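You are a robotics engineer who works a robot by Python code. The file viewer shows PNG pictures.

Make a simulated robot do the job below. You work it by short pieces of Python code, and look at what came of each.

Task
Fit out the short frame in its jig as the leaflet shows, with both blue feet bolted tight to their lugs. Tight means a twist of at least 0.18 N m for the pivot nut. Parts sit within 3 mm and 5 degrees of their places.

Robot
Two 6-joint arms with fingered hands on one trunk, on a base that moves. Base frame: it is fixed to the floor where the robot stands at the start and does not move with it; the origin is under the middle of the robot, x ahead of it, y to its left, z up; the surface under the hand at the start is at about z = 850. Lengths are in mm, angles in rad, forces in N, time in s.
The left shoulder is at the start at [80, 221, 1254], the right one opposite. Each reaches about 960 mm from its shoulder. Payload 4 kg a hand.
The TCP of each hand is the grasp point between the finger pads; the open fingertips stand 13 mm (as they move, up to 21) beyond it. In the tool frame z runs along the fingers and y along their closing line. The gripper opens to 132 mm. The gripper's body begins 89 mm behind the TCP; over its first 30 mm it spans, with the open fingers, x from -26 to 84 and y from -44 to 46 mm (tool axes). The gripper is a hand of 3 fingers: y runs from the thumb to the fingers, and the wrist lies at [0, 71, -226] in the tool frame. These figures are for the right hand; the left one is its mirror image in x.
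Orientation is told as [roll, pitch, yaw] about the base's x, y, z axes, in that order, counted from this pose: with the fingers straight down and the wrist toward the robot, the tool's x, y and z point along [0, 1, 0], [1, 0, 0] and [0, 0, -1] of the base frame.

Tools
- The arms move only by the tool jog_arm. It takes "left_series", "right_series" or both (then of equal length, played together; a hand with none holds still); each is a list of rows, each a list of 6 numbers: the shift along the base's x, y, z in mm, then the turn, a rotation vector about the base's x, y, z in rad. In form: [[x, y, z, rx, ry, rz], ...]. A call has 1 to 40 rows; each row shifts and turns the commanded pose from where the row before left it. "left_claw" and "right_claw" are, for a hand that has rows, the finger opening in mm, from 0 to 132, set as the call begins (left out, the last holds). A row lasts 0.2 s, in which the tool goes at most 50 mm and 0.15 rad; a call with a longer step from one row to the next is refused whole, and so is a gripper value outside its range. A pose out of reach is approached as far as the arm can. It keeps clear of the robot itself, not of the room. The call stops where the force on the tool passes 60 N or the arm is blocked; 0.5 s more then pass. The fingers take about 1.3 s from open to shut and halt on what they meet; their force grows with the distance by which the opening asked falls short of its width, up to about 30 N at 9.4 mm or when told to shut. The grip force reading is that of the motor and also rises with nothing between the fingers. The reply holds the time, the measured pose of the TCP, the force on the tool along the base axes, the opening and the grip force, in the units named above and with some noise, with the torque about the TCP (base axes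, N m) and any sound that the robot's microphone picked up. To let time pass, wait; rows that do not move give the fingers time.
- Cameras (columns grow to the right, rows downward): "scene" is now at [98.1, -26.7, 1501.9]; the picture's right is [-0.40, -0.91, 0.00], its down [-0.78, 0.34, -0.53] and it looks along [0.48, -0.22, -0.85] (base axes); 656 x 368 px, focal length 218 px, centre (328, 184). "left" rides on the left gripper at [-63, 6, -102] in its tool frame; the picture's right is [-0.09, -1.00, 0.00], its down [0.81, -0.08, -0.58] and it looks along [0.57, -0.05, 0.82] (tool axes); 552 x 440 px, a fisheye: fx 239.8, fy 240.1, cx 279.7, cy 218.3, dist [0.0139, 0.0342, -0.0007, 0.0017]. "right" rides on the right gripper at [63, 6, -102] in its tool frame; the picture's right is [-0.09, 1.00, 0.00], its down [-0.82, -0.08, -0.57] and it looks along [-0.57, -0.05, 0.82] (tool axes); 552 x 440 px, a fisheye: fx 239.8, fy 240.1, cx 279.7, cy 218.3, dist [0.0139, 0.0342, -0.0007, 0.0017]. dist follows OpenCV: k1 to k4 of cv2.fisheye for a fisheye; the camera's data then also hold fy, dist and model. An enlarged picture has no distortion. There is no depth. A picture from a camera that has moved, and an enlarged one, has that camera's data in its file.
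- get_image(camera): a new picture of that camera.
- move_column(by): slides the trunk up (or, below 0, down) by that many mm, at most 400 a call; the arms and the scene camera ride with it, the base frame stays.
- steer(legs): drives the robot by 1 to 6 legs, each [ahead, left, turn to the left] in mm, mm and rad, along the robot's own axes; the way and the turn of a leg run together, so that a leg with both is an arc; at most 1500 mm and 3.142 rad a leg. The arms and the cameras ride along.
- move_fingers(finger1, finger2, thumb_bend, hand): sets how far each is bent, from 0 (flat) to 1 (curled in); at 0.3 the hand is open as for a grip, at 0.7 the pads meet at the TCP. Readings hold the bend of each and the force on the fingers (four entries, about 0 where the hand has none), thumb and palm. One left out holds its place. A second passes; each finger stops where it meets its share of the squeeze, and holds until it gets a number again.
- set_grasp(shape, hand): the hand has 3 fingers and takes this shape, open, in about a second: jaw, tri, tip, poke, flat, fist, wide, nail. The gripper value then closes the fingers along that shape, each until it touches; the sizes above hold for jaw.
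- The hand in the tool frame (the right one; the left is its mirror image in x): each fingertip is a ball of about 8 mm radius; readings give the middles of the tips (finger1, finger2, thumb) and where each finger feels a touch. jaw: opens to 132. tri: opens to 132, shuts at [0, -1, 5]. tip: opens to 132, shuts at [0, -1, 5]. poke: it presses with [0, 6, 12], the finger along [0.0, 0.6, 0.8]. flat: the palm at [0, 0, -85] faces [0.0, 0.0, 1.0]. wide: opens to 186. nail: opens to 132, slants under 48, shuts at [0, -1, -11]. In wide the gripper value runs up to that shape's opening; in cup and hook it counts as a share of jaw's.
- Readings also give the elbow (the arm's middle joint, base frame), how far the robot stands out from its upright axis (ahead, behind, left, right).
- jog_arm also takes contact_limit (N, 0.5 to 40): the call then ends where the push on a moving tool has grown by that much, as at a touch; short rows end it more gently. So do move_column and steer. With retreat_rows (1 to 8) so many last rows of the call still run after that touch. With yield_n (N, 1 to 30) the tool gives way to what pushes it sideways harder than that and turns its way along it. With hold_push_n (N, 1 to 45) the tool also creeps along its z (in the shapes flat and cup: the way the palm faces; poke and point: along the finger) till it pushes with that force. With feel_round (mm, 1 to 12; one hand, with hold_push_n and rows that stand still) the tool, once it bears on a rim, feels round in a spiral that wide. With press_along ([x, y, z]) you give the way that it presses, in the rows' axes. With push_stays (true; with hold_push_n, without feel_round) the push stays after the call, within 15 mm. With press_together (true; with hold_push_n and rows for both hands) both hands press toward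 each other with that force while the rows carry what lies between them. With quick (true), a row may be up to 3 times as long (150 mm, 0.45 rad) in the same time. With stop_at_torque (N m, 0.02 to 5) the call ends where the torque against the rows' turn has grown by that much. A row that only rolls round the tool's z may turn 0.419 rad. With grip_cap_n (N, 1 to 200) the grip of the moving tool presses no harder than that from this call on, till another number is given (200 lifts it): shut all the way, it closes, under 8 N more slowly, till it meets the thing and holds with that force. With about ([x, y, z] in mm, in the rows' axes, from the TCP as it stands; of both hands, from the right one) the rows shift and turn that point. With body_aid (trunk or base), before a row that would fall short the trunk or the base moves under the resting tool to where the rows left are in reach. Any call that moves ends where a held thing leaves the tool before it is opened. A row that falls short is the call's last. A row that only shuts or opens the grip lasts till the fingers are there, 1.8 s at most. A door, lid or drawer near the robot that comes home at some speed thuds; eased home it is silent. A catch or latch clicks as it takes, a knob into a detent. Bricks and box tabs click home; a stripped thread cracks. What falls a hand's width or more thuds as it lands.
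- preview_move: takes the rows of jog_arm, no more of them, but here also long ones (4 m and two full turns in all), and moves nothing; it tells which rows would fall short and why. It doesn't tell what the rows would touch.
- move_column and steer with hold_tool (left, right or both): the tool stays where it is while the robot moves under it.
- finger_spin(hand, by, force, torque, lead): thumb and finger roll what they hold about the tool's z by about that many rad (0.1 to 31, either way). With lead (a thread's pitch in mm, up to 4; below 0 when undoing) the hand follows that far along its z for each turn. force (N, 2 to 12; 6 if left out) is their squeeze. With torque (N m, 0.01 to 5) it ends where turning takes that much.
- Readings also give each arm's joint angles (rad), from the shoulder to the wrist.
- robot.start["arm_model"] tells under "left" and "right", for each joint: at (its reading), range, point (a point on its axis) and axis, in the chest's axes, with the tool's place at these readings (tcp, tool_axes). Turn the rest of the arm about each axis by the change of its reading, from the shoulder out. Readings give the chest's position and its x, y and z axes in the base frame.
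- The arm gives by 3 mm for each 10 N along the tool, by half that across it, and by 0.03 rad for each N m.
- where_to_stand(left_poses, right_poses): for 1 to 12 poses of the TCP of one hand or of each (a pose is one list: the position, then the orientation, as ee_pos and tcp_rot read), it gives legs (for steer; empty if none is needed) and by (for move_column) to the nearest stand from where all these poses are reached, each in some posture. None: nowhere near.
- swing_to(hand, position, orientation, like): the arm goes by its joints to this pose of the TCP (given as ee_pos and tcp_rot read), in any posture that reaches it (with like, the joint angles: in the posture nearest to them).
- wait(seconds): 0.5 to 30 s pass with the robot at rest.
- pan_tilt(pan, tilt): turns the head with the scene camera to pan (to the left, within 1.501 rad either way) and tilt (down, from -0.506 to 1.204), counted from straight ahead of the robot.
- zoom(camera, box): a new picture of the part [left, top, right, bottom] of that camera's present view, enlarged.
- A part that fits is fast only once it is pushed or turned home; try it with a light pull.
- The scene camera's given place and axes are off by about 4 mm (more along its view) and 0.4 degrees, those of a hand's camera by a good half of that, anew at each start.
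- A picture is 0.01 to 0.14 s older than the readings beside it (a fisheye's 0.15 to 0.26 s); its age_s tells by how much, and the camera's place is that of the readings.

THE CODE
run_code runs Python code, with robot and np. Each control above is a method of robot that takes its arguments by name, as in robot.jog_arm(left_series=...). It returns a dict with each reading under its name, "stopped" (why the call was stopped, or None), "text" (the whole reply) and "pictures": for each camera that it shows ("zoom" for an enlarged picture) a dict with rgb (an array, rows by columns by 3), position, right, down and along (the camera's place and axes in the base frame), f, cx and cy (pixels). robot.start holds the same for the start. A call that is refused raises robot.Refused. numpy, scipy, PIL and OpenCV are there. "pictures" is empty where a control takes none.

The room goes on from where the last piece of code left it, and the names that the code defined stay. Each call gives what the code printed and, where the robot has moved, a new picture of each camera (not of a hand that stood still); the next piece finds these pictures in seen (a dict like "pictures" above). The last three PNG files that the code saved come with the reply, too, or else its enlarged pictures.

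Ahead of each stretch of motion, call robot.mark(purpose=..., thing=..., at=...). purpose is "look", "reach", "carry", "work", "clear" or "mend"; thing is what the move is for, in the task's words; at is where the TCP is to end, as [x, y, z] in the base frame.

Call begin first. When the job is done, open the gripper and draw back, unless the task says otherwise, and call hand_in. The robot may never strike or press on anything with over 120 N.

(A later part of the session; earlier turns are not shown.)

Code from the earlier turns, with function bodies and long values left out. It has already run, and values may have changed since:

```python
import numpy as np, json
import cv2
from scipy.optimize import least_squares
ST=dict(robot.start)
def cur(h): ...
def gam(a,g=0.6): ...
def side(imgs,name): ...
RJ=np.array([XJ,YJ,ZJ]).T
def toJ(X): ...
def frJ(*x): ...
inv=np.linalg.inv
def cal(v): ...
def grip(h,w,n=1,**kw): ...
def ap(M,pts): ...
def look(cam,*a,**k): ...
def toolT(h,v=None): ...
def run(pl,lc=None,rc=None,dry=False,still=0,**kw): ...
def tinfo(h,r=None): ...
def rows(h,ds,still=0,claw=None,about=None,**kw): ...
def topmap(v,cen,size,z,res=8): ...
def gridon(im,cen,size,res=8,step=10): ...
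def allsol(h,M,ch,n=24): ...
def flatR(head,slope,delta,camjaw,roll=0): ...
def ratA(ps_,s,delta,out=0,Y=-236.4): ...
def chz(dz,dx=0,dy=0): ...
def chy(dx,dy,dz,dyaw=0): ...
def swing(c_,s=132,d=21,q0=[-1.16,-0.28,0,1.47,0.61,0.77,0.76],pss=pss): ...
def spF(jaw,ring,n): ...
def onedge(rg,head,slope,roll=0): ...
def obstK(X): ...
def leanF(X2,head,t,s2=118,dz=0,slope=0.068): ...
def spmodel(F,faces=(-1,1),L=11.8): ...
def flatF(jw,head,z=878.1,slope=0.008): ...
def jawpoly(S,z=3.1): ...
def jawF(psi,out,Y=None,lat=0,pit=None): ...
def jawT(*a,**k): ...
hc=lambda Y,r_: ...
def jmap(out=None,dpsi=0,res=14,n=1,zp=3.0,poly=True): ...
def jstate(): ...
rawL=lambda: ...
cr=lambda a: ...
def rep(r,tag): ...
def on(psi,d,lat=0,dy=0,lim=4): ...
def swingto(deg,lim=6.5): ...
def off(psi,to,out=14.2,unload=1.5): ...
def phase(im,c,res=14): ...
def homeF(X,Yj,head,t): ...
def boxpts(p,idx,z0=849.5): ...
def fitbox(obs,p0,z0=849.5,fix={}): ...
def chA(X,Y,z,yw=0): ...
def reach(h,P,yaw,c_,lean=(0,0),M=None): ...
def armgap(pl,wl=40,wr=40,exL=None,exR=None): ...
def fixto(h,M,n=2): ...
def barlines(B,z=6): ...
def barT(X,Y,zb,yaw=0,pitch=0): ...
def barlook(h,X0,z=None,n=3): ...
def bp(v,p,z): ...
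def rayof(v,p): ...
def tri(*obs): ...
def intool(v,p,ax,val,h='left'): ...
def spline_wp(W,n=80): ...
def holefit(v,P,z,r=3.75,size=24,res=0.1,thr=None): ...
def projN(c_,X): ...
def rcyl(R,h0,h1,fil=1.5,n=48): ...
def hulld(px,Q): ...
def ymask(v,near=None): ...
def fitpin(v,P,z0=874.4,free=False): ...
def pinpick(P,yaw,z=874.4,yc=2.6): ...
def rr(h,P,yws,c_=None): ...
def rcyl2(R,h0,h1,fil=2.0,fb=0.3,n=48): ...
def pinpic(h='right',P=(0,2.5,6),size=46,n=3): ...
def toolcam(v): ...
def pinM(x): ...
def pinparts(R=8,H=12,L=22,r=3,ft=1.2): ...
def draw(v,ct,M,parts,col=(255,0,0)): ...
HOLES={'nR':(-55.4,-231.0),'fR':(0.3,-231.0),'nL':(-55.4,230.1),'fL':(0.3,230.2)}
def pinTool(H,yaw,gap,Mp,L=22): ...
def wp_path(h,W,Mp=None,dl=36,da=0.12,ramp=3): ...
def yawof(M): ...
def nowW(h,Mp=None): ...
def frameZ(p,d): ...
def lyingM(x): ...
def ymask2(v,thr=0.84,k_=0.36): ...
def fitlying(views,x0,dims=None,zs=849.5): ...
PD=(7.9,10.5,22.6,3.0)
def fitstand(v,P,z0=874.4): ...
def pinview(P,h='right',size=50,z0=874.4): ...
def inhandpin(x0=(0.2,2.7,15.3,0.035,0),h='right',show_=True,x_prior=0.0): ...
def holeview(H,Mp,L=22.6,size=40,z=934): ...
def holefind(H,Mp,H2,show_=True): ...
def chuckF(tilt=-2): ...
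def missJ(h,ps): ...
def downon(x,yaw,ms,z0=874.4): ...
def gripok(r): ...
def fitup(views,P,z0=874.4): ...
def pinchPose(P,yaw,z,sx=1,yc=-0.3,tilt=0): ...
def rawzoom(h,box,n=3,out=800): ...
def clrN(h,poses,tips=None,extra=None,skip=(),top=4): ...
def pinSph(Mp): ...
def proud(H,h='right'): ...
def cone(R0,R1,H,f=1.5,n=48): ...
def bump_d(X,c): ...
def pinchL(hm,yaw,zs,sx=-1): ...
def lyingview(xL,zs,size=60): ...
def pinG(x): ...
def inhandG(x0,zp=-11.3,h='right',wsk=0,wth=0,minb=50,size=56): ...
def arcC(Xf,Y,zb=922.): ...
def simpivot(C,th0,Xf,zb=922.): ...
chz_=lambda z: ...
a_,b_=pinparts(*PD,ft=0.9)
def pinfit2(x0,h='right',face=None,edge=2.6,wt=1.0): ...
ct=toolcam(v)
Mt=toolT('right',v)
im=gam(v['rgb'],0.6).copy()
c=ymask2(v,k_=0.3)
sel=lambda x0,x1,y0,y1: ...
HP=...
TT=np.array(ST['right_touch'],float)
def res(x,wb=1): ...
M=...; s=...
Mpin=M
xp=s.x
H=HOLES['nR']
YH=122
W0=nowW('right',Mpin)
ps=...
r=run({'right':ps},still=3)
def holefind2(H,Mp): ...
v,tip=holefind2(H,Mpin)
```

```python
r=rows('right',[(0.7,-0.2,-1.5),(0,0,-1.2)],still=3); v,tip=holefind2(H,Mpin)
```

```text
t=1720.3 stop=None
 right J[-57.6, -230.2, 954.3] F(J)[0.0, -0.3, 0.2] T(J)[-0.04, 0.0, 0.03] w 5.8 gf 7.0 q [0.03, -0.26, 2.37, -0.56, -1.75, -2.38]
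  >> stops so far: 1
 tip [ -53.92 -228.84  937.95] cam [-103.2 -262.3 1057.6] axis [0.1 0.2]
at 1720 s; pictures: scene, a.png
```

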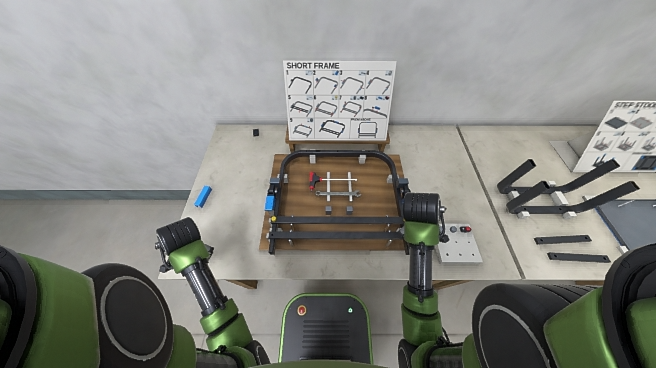

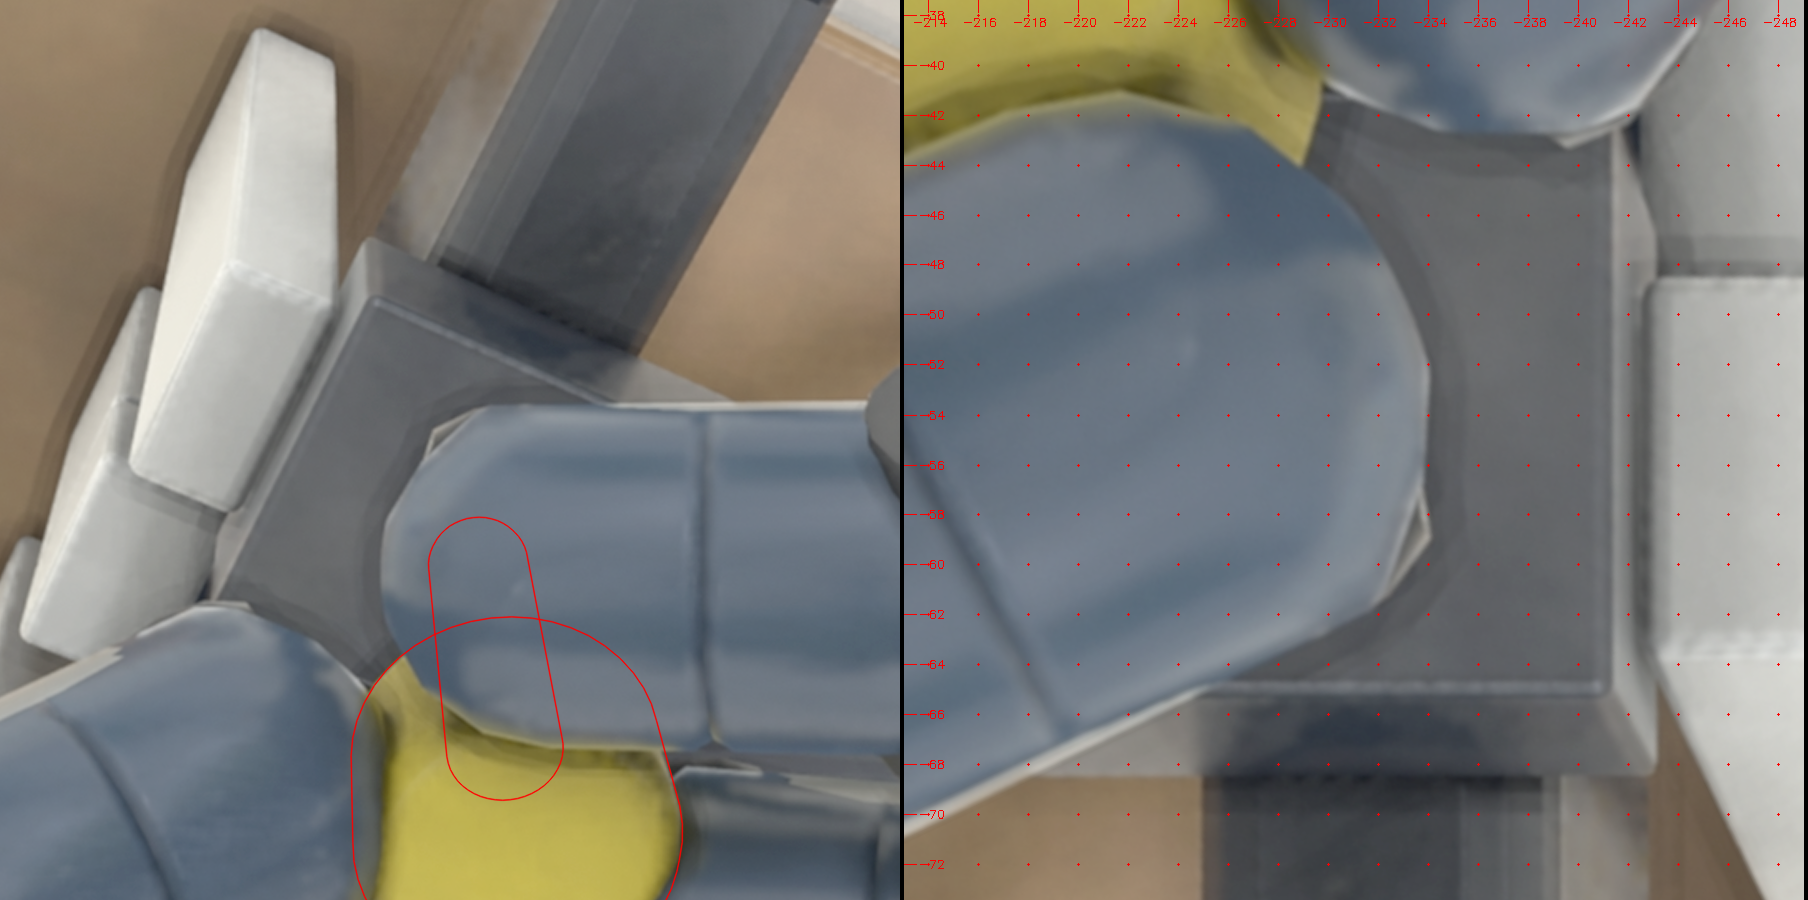

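```python
z0=toJ(cur('right')[0])[2]
r=rows('right',[(0.2,-0.6,-1.2),(0,0,-1.5),(0,0,-1.5),(0,0,-2)]+[(0,0,-3)]*4+[(0,0,-2)]*2,contact_limit=2.5); tinfo('right',r); print('went',z0-toJ(cur('right')[0])[2])
v,tip=holefind2(H,Mpin)
```

```text
t=1721.6 stop=stopped in row 4 (right hand): the force on the tool changed by as much as was asked; the commanded pose now lies on the row's line, as far along as the tool got
 right J[-56.3, -232.8, 951.2] F(J)[-0.2, -0.0, 0.1] T(J)[-0.03, -0.0, -0.01] w 5.7 gf 6.4 q [0.03, -0.26, 2.37, -0.55, -1.74, -2.38]
  >> stops so far: 1 | stopped in row 4 (right hand): the force on the tool changed by as much as was asked; the commanded pose now lies on the row's line, as far along as the tool got
  tipsJ [[-67.2, -236.1, 965.3], [-51.9, -216.1, 962.0], [-48.0, -244.4, 961.7]] TCP [ -56.5 -232.6  951.5]
   ['right_touch: [[4.9, 1.2, -14.2], [-8.6, 6.9, -10.6], [-1.1, -7.1, -12.1]]'] tips [[11.9, 3.7, -12.8], [-11.9, 12.3, -10.5], [-0.2, -13.7, -11.3]] F [0.7, 4.5, 0.0, 0.1, 4.7, 0.0]
went 3.099999999999909
 tip [ -53.02 -230.67  935.41] cam [-102.4 -264.1 1055.1] axis [0.1 0.2]
at 1722 s; pictures: scene, a.png
```

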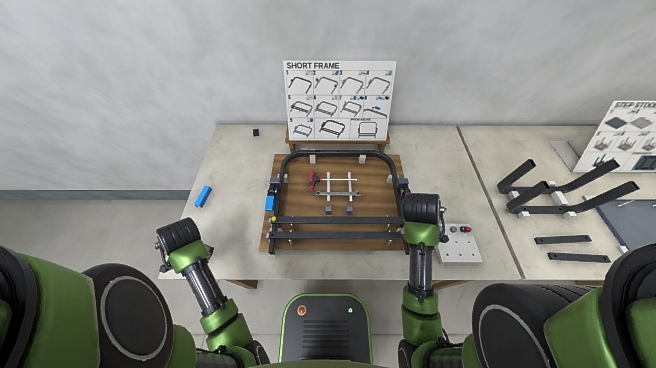

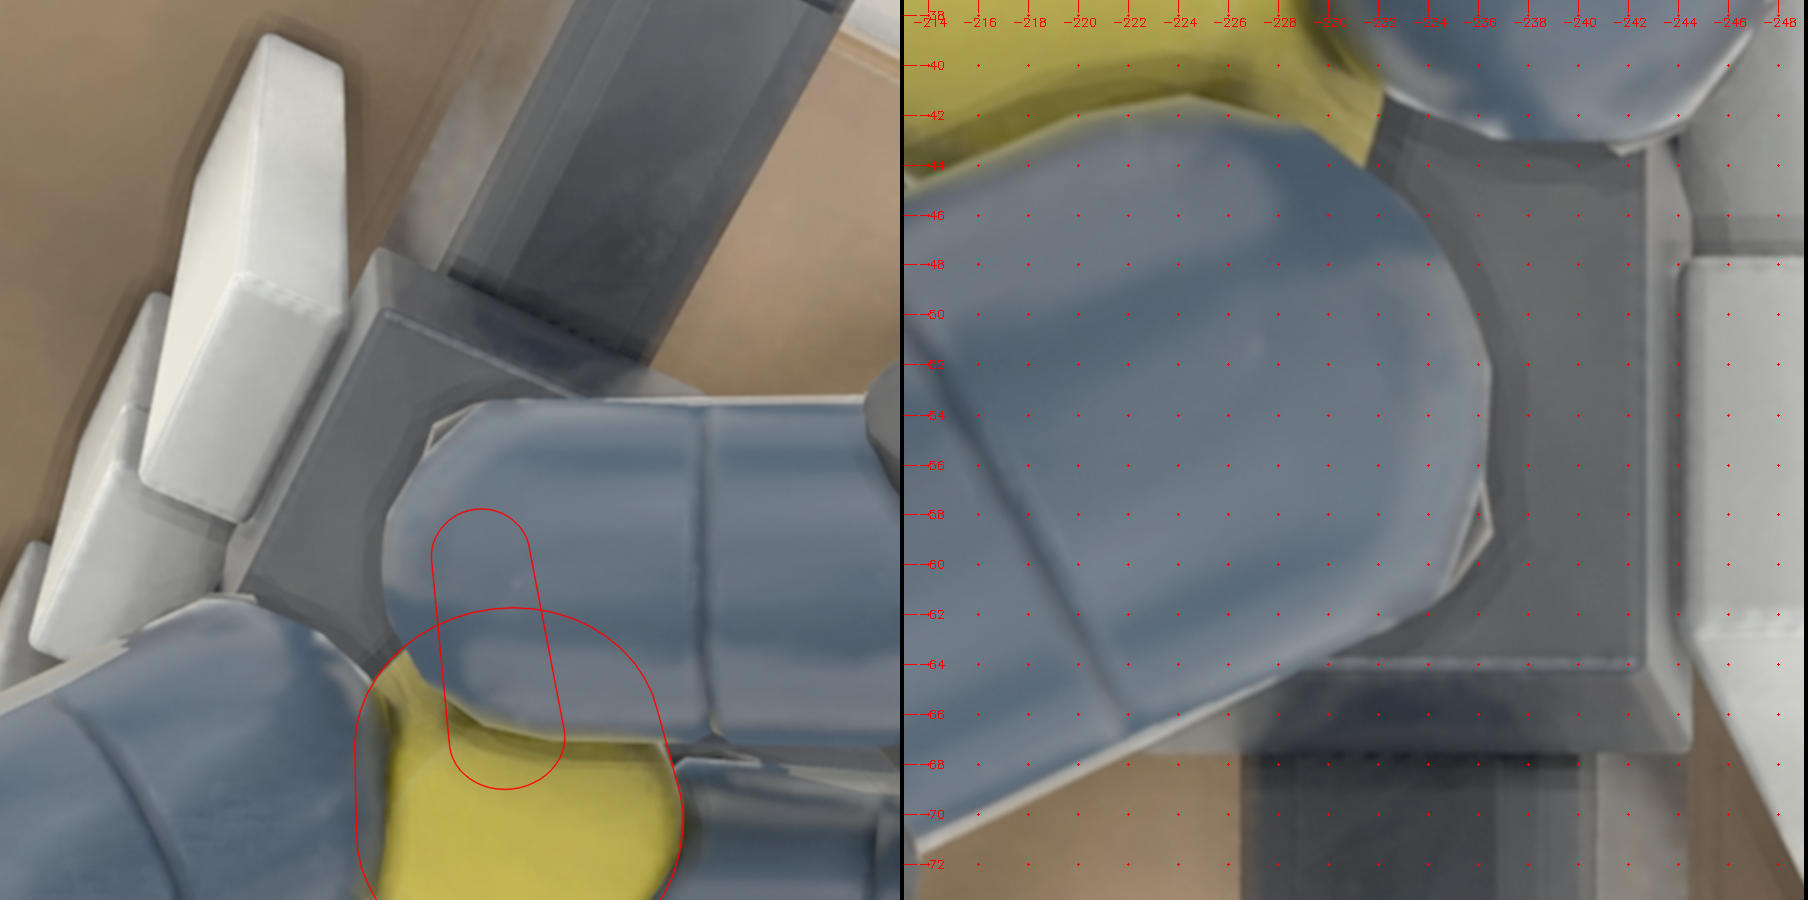

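```python
r=rows('right',[(0,0,-1.0)]*2,still=4); tinfo('right',r); print('mean',(RJ.T@r['right_mean force']).round(2),'went',z0-toJ(cur('right')[0])[2])
v,tip=holefind2(H,Mpin)
```

```text
t=1722.9 stop=None
 right J[-57.8, -231.9, 950.7] F(J)[-0.0, 0.1, 3.3] T(J)[-0.02, -0.0, -0.01] w 5.7 gf 6.4 q [0.03, -0.26, 2.37, -0.55, -1.74, -2.38]
  >> stops so far: 1
  tipsJ [[-68.0, -235.8, 964.7], [-52.7, -215.8, 961.4], [-48.8, -244.1, 961.1]] TCP [ -57.2 -232.3  950.9]
   ['right_touch: [[4.9, 2.5, -12.5], [-7.7, 7.9, -10.8], [-1.7, -7.5, -11.6]]'] tips [[11.9, 3.7, -12.8], [-11.9, 12.3, -10.5], [-0.2, -13.7, -11.3]] F [0.7, 4.7, 0.1, 0.0, 5.1, 0.1]
mean [-0.48 -0.38  3.28] went 3.599999999999909
 tip [ -53.76 -230.42  934.8 ] cam [-103.3 -263.8 1054.4] axis [0.2 0.1]
at 1723 s; pictures: scene, a.png
```

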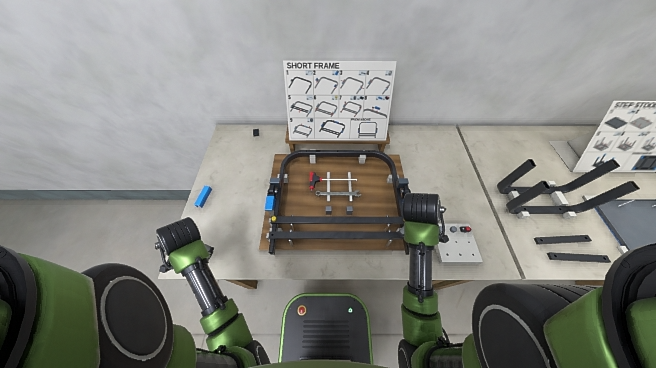

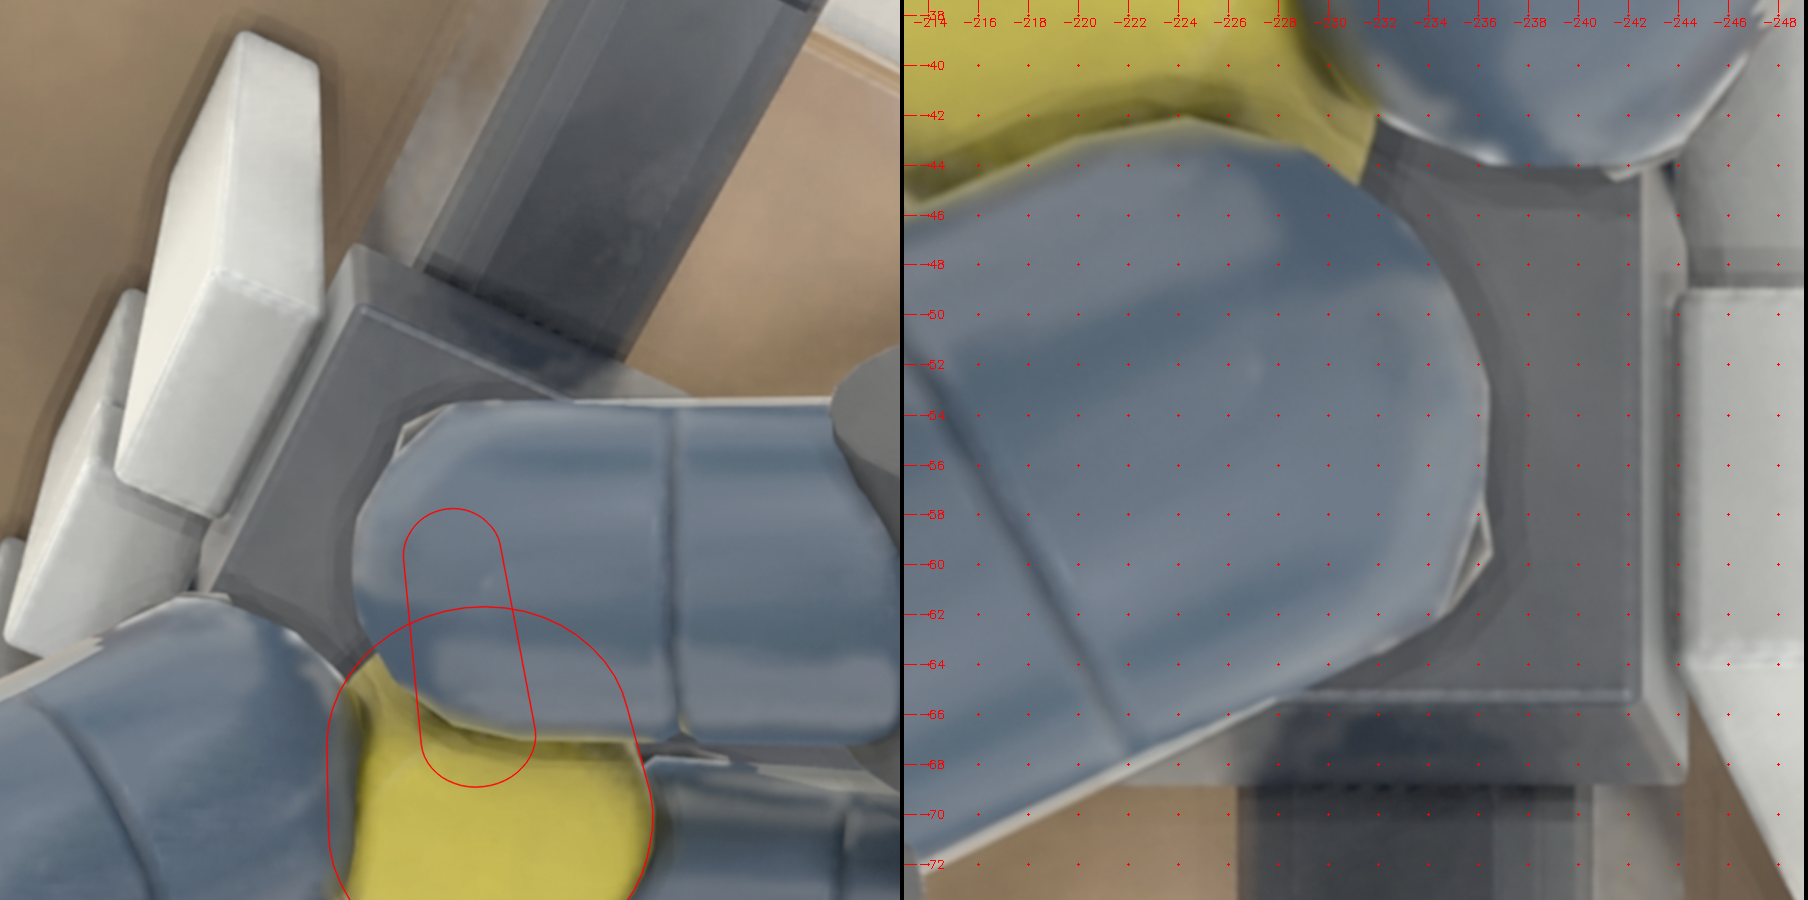

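```python
v=look('right',ap(toolT('right')@Mpin,[[0,0,-4]])[0],26,900,n=6); ct=toolcam(v); Mt=toolT('right',v)
im=cv2.GaussianBlur(v['rgb'].astype(np.float32),(0,0),1.2)
hp=cv2.convexHull(projN(ct,ap(Mpin,a_)).astype(np.float32))[:,0]
o=gam(v['rgb'],0.6).copy(); cv2.polylines(o,[np.round((hp-0.5)*8).astype(np.int32)],True,(255,0,0),1,cv2.LINE_AA,3)
side([o,gam(v['rgb'],0.6)],'a.png')
```

```text
at 1723 s; pictures: a.png
```

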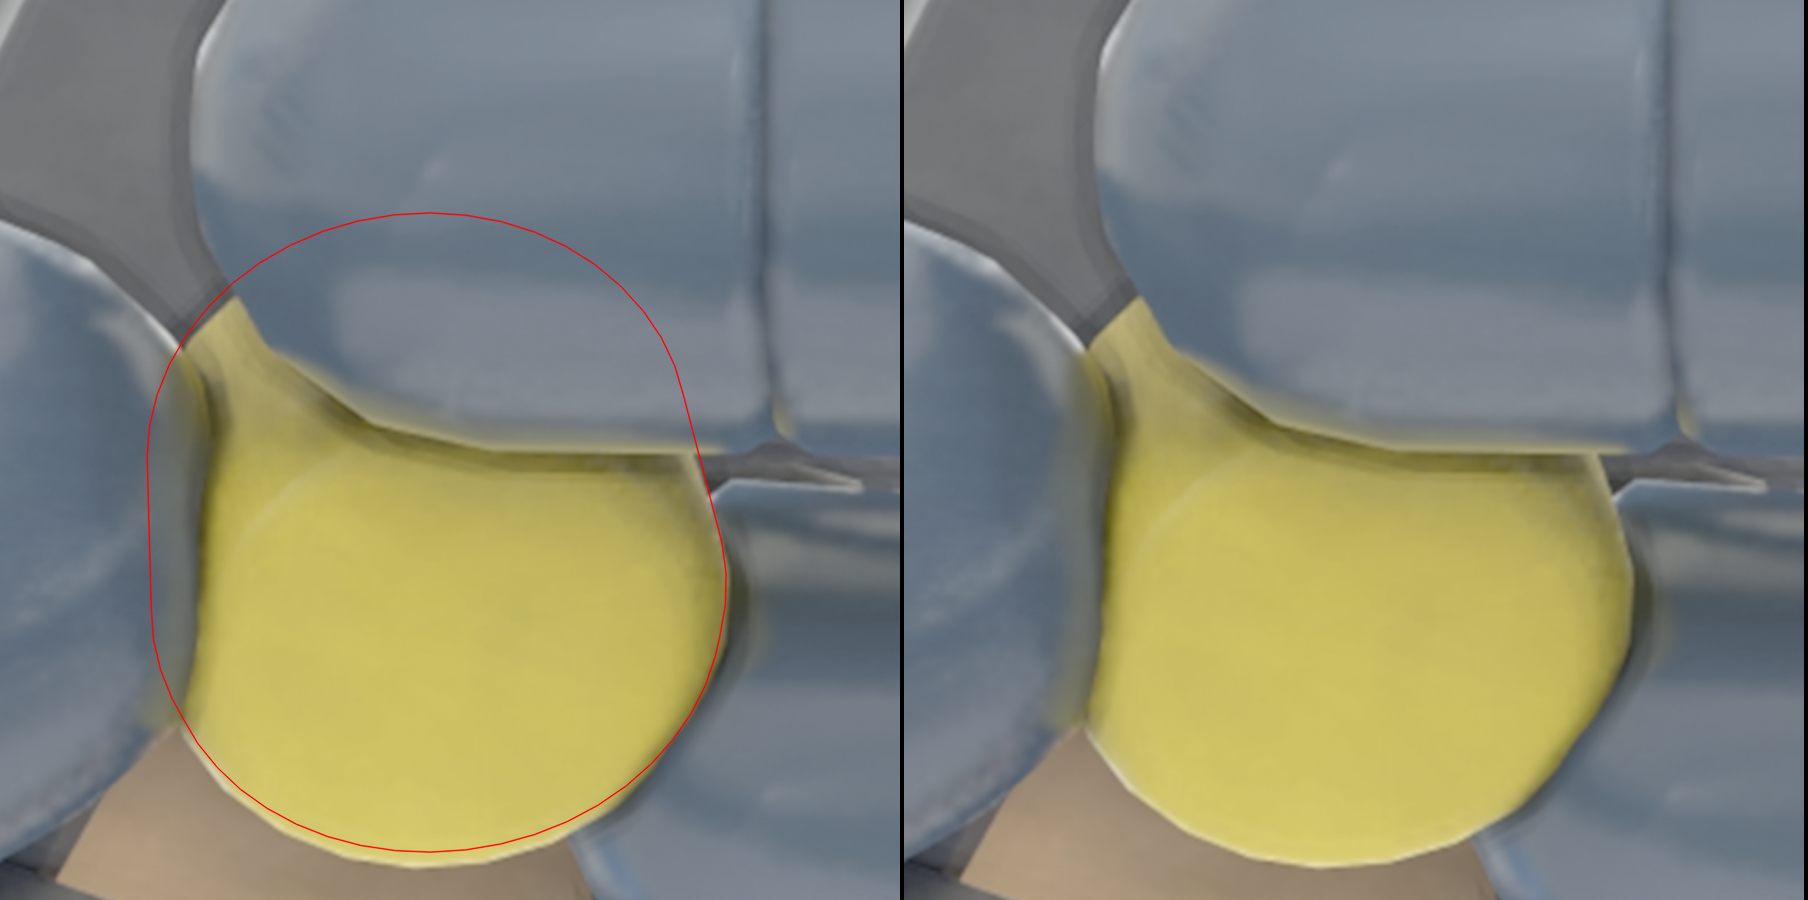

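```python
HP=np.array([(183,733),(225,785),(285,830),(350,857),(420,868),(490,861),(570,835),(620,807),(728,640),(732,580),(718,520),(708,490),(697,455),(187,347),(195,333),(215,314),(235,295)],float)
TT=np.array(ST['right_touch'],float)
for fil,Hh in((2,10.5),(1.5,10.2),(2.5,10.8)):
    aa=rcyl2(7.9,0,Hh,fil,0.4)*[1,1,-1]
    def res(x):
        M=pinM(x); L=ap(inv(M),TT)
        return np.r_[hulld(projN(ct,ap(M,aa)),HP)/3,(np.hypot(L[:,0],L[:,1])-7.7)/0.6,(toJ(ap(Mt@M,[[0,0,22.6]])[0])[2]-935.2)/0.7]
    s=least_squares(res,xp,x_scale=[1,1,1,.03,.03]); M=pinM(s.x); cov=np.linalg.inv(s.jac.T@s.jac)
    print(s.x[:3].round(2),np.degrees(s.x[3:]).round(1),'sd',np.degrees(np.sqrt(np.diag(cov))[3:]).round(1),'rms',np.sqrt(np.mean(s.fun**2)).round(2),'origin J',toJ((Mt@M)[:3,3]).round(1),'tip J',toJ(ap(Mt@M,[[0,0,22.6]])[0]).round(1))
print('model tip',toJ(ap(Mt@Mpin,[[0,0,22.6]])[0]).round(1))
```

```text
[-3.58  0.18 -7.31] [ 5.6 -5. ] sd [1.4 3.2] rms 0.55 origin J [ -53.6 -230.5  957.9] tip J [ -52.9 -230.7  935.3]
[-3.71  0.17 -7.25] [ 5.4 -6.4] sd [1.3 3.1] rms 0.51 origin J [ -53.5 -230.4  957.9] tip J [ -52.4 -230.3  935.3]
[-3.35  0.17 -7.34] [ 5.8 -1.8] sd [1.3 2.7] rms 0.59 origin J [ -53.8 -230.6  958. ] tip J [ -54.1 -231.6  935.4]
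model tip [ -53.8 -230.4  934.8]
at 1723 s; pictures: none, as the robot has not moved
```

```python
r=rows('right',[(0,0,2),(-0.3,-0.2,1.8),(-0.9,-0.5,0)],still=3); print('free mean',(RJ.T@r['right_mean force']).round(2))
v,tip=holefind2(H,Mpin)
```

```text
t=1724.2 stop=None
 right J[-56.5, -232.2, 952.8] F(J)[-0.1, 0.1, 0.0] T(J)[0.04, 0.01, 0.02] w 5.3 gf 5.6 q [0.03, -0.26, 2.37, -0.55, -1.75, -2.39]
  >> stops so far: 1
free mean [-0.22  0.22  0.26]
 tip [ -52.92 -230.61  937.04] cam [-102.3 -264.  1056.7] axis [0.1 0.2]
at 1724 s; pictures: scene, a.png
```

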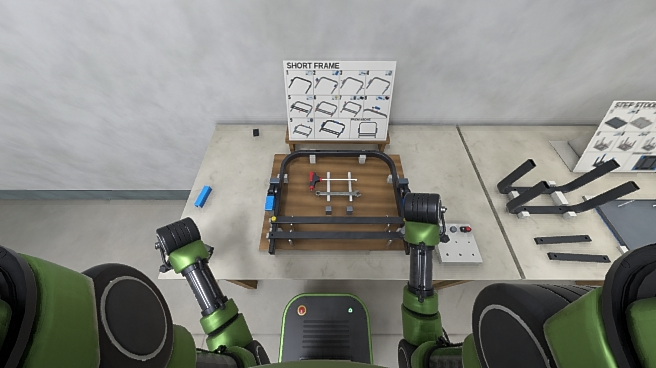

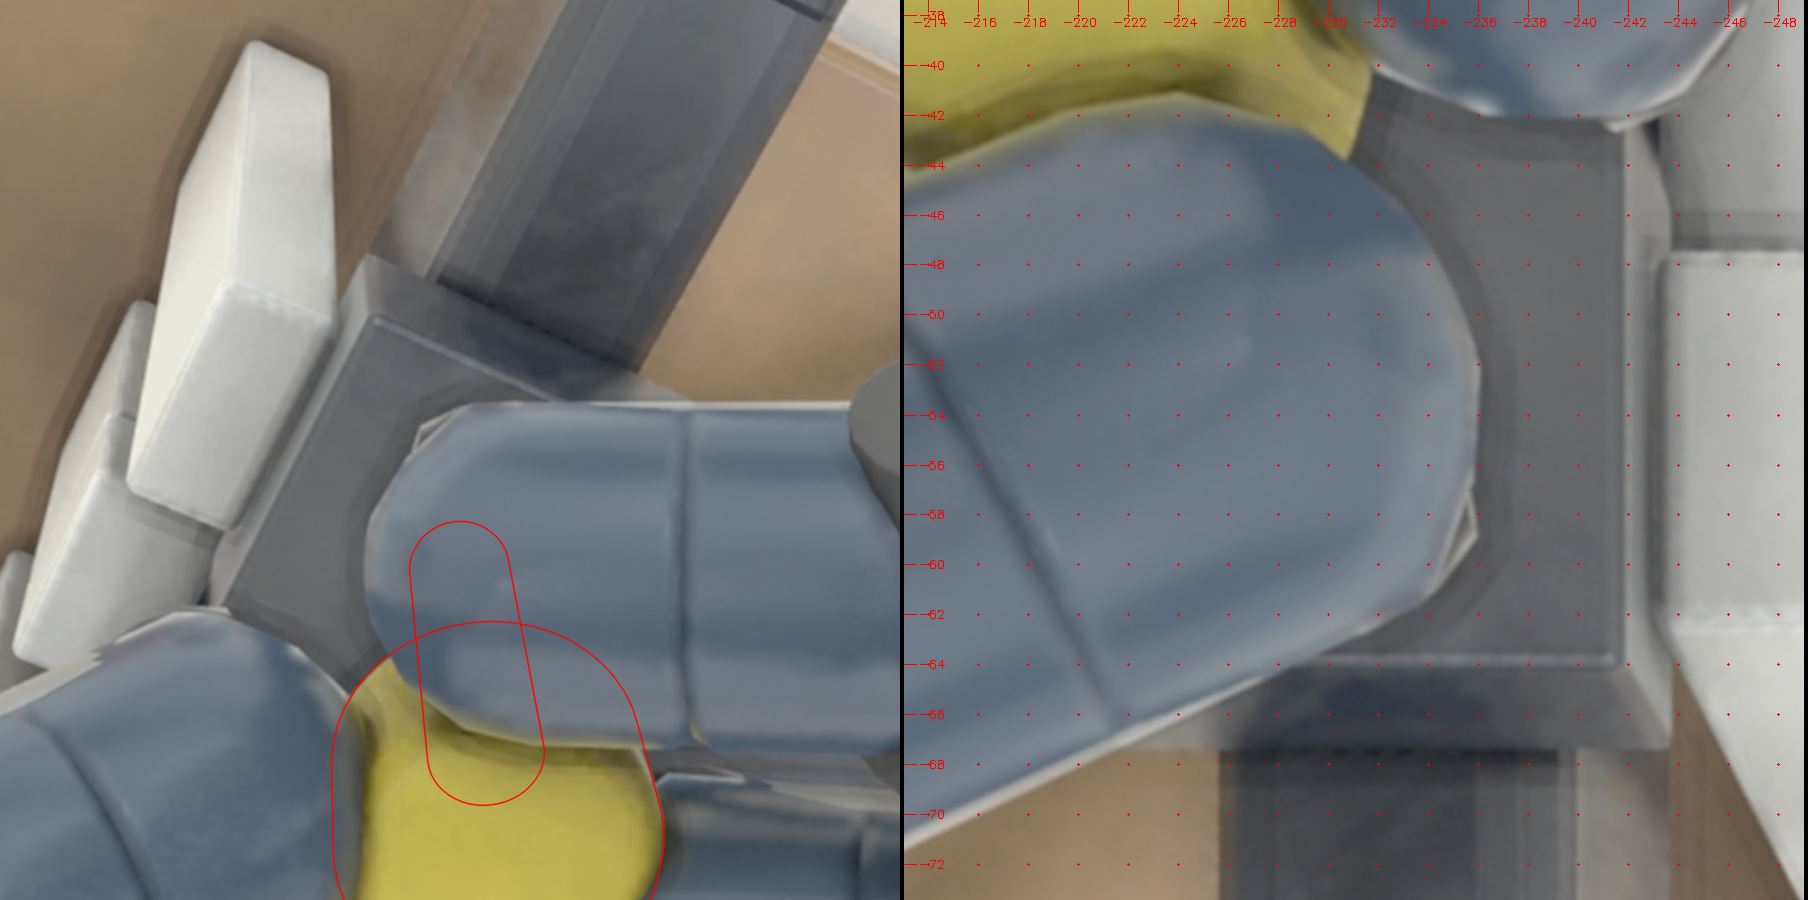

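```python
z0=toJ(cur('right')[0])[2]
r=rows('right',[(-0.3,0,-1.2),(0,0,-1.5),(0,0,-1.5),(0,0,-2)]+[(0,0,-3)]*4+[(0,0,-2)]*2,contact_limit=3.5); tinfo('right',r); print('went',z0-toJ(cur('right')[0])[2])
v,tip=holefind2(H,Mpin)
```

```text
t=1726.5 stop=stopped in row 9 (right hand): the force on the tool changed by as much as was asked; the commanded pose now lies on the row's line, as far along as the tool got
 right J[-57.5, -233.9, 938.3] F(J)[0.2, 0.4, 0.3] T(J)[0.01, 0.01, 0.02] w 5.6 gf 6.0 q [0.03, -0.28, 2.35, -0.55, -1.71, -2.36]
  >> stops so far: 1 | stopped in row 9 (right hand): the force on the tool changed by as much as was asked; the commanded pose now lies on the row's line, as far along as the tool got
  tipsJ [[-68.0, -237.1, 952.4], [-52.9, -217.4, 948.9], [-49.0, -245.6, 948.6]] TCP [ -57.5 -233.8  938.4]
   ['right_touch: [[5.0, 1.2, -12.9], [-8.1, 7.1, -11.5], [-2.6, -7.8, -12.3]]'] tips [[11.6, 3.8, -13.0], [-11.9, 12.3, -10.5], [-0.2, -13.7, -11.3]] F [0.7, 5.0, 0.0, 0.0, 4.8, 0.0]
went 14.5
 tip [ -54.05 -231.92  922.28] cam [-103.4 -265.3 1042. ] axis [0.1 0.2]
at 1727 s; pictures: scene, right, a.png
```

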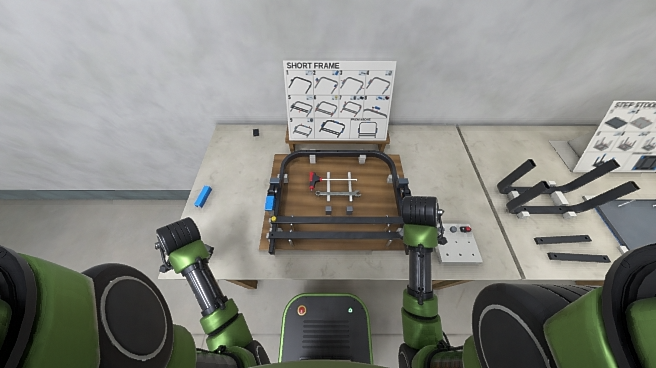

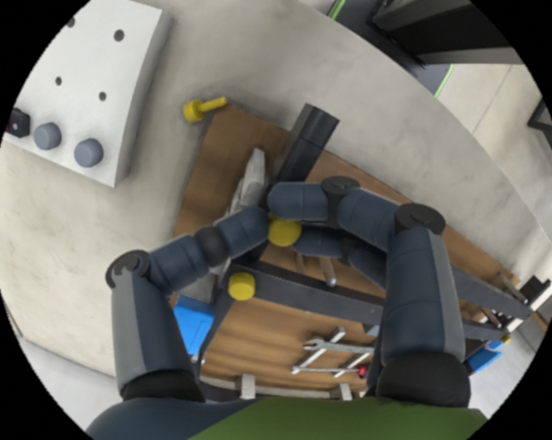

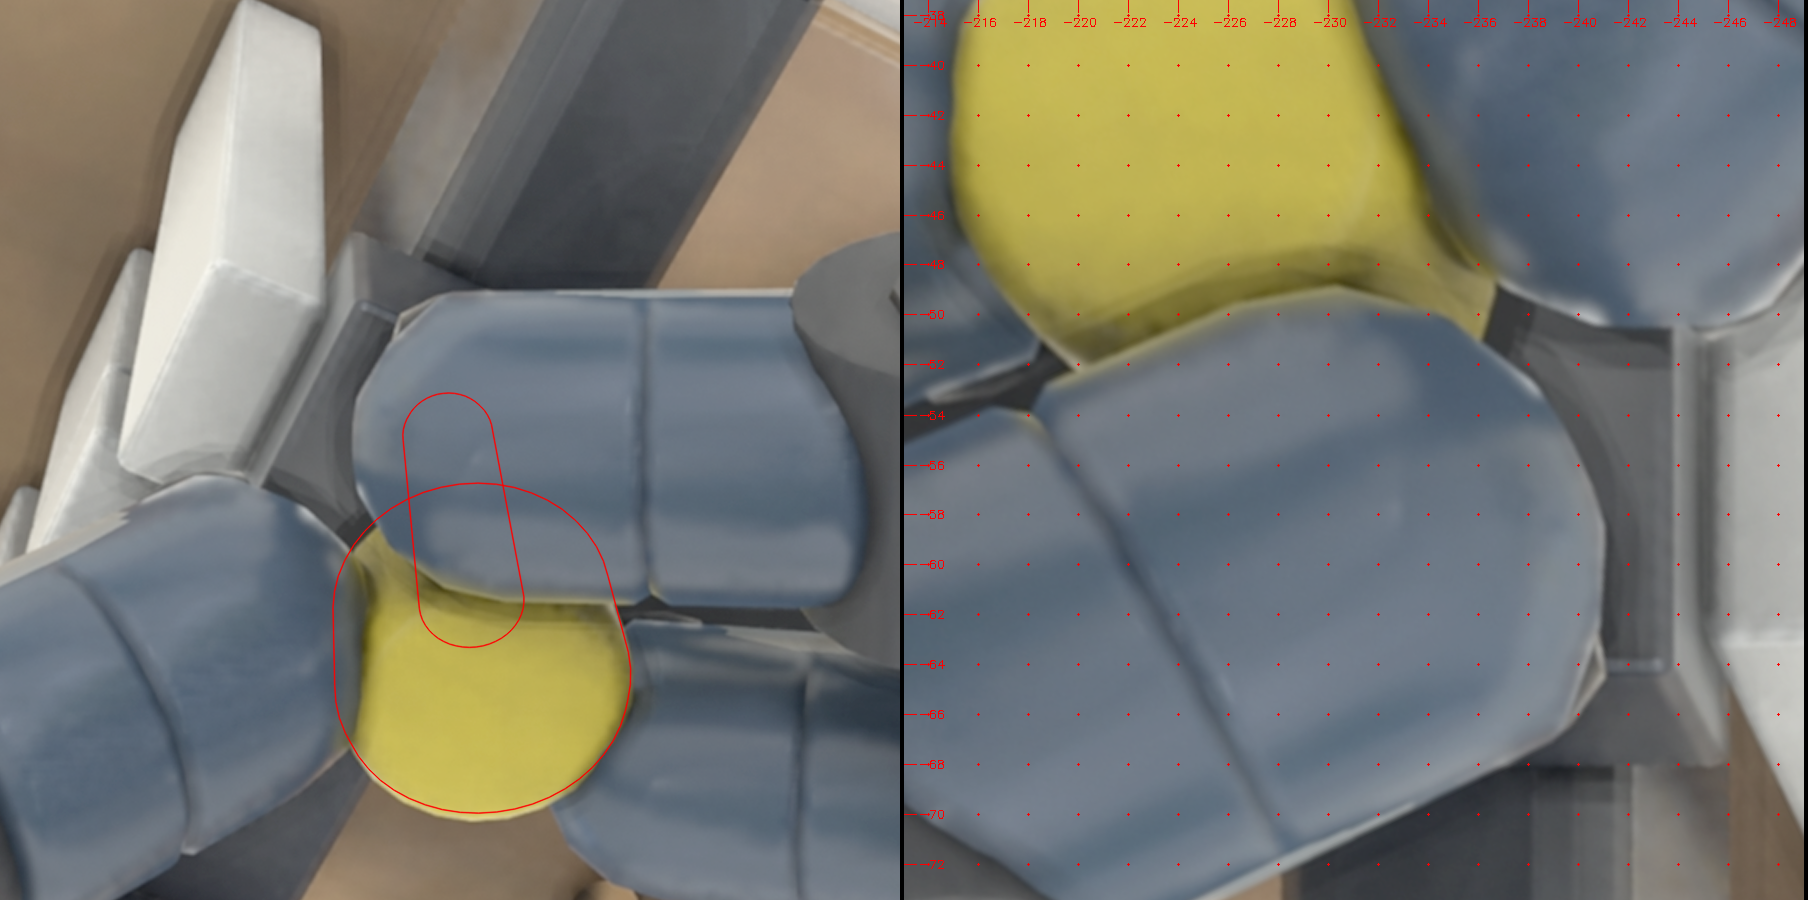

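```python
r=rows('right',[(1.0,0,0),(0.3,0,-1.2),(0,0,-1.3),(0,0,-1.3),(0,0,-1.3),(0,0,-1.3)],contact_limit=4.5); tinfo('right',r); print('went',z0-toJ(cur('right')[0])[2])
v,tip=holefind2(H,Mpin)
```

```text
t=1728.1 stop=stopped in row 5 (right hand): the force on the tool changed by as much as was asked; the commanded pose now lies on the row's line, as far along as the tool got
 right J[-56.0, -231.9, 939.4] F(J)[0.6, 0.2, 2.1] T(J)[0.01, -0.01, 0.02] w 5.7 gf 6.0 q [0.03, -0.28, 2.34, -0.55, -1.7, -2.36]
  >> stops so far: 1 | stopped in row 5 (right hand): the force on the tool changed by as much as was asked; the commanded pose now lies on the row's line, as far along as the tool got
  tipsJ [[-66.2, -236.1, 953.7], [-51.6, -215.7, 949.8], [-48.7, -243.4, 951.2]] TCP [ -56.2 -232.2  939.3]
   ['right_touch: [[5.3, 1.8, -13.0], [-8.0, 6.7, -10.3], [-2.3, -6.6, -12.4]]'] tips [[11.5, 3.0, -13.5], [-11.9, 12.3, -10.5], [0.4, -12.6, -12.9]] F [0.6, 5.4, 0.0, 0.0, 5.4, 0.0]
went 13.399999999999977
 tip [ -52.7  -230.26  923.2 ] cam [-102.3 -263.6 1042.8] axis [0.2 0.1]
at 1728 s; pictures: scene, a.png
```

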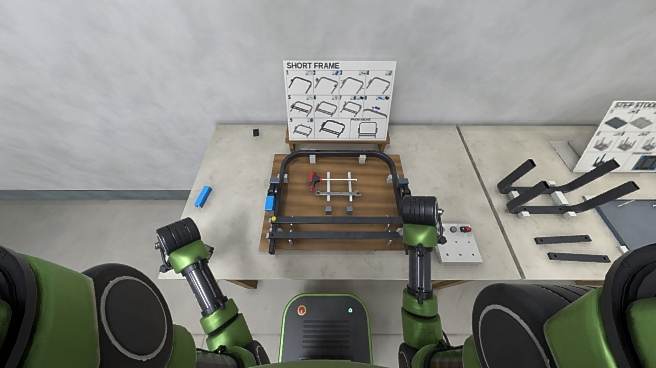

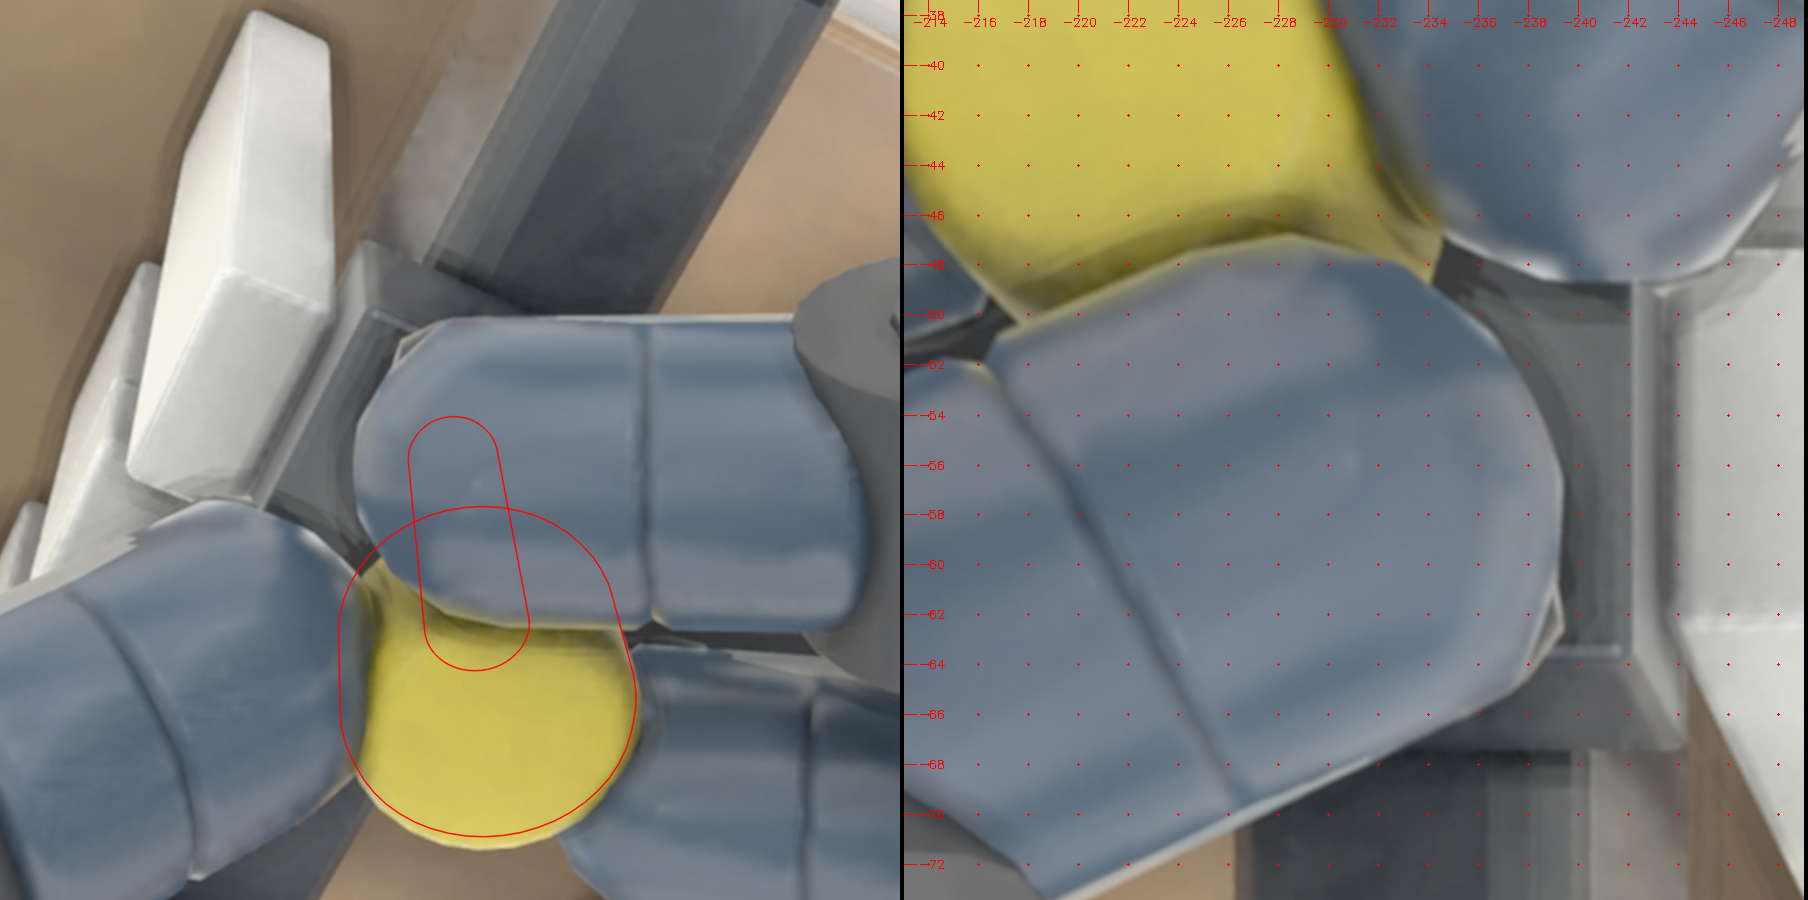

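```python
robot.mark(purpose="work", thing="yellow pin", at=frJ([-58,-232,934]).tolist())
r=grip('right',20,3); tinfo('right',r)
v=look('right',frJ([H[0],H[1],942]),44,900,n=3); ct=toolcam(v); Mt=toolT('right',v)
side([gam(v['rgb'],0.65),gridon(topmap(v,H,36,934,25),H,36,25,2)],'a.png'); print(toJ(cal(v)['position']))
```

```text
t=1729.7 stop=None
 right J[-56.0, -232.3, 938.9] F(J)[-0.6, -0.5, -0.6] T(J)[-0.02, -0.0, 0.01] w 20.7 gf 0.0 q [0.03, -0.28, 2.34, -0.55, -1.7, -2.36]
  >> stops so far: 1
  tips [[11.9, 17.8, -11.5], [-11.5, 17.6, -11.4], [0.4, -18.5, -12.0]] forces [0.0, 0.0, 0.0, 0.0, 0.1, 0.0]
  tipsJ [[-74.6, -224.2, 952.5], [-54.7, -211.9, 950.8], [-45.7, -248.9, 949.6]] TCP [ -56.3 -232.7  939. ]
   [] tips [[11.9, 17.8, -11.5], [-11.5, 17.6, -11.4], [0.4, -18.5, -12.0]] F [0.0, 0.0, 0.0, 0.0, 0.1, 0.0]
[-102.09 -264.16 1042.63]
at 1730 s; pictures: scene, right, a.png
```

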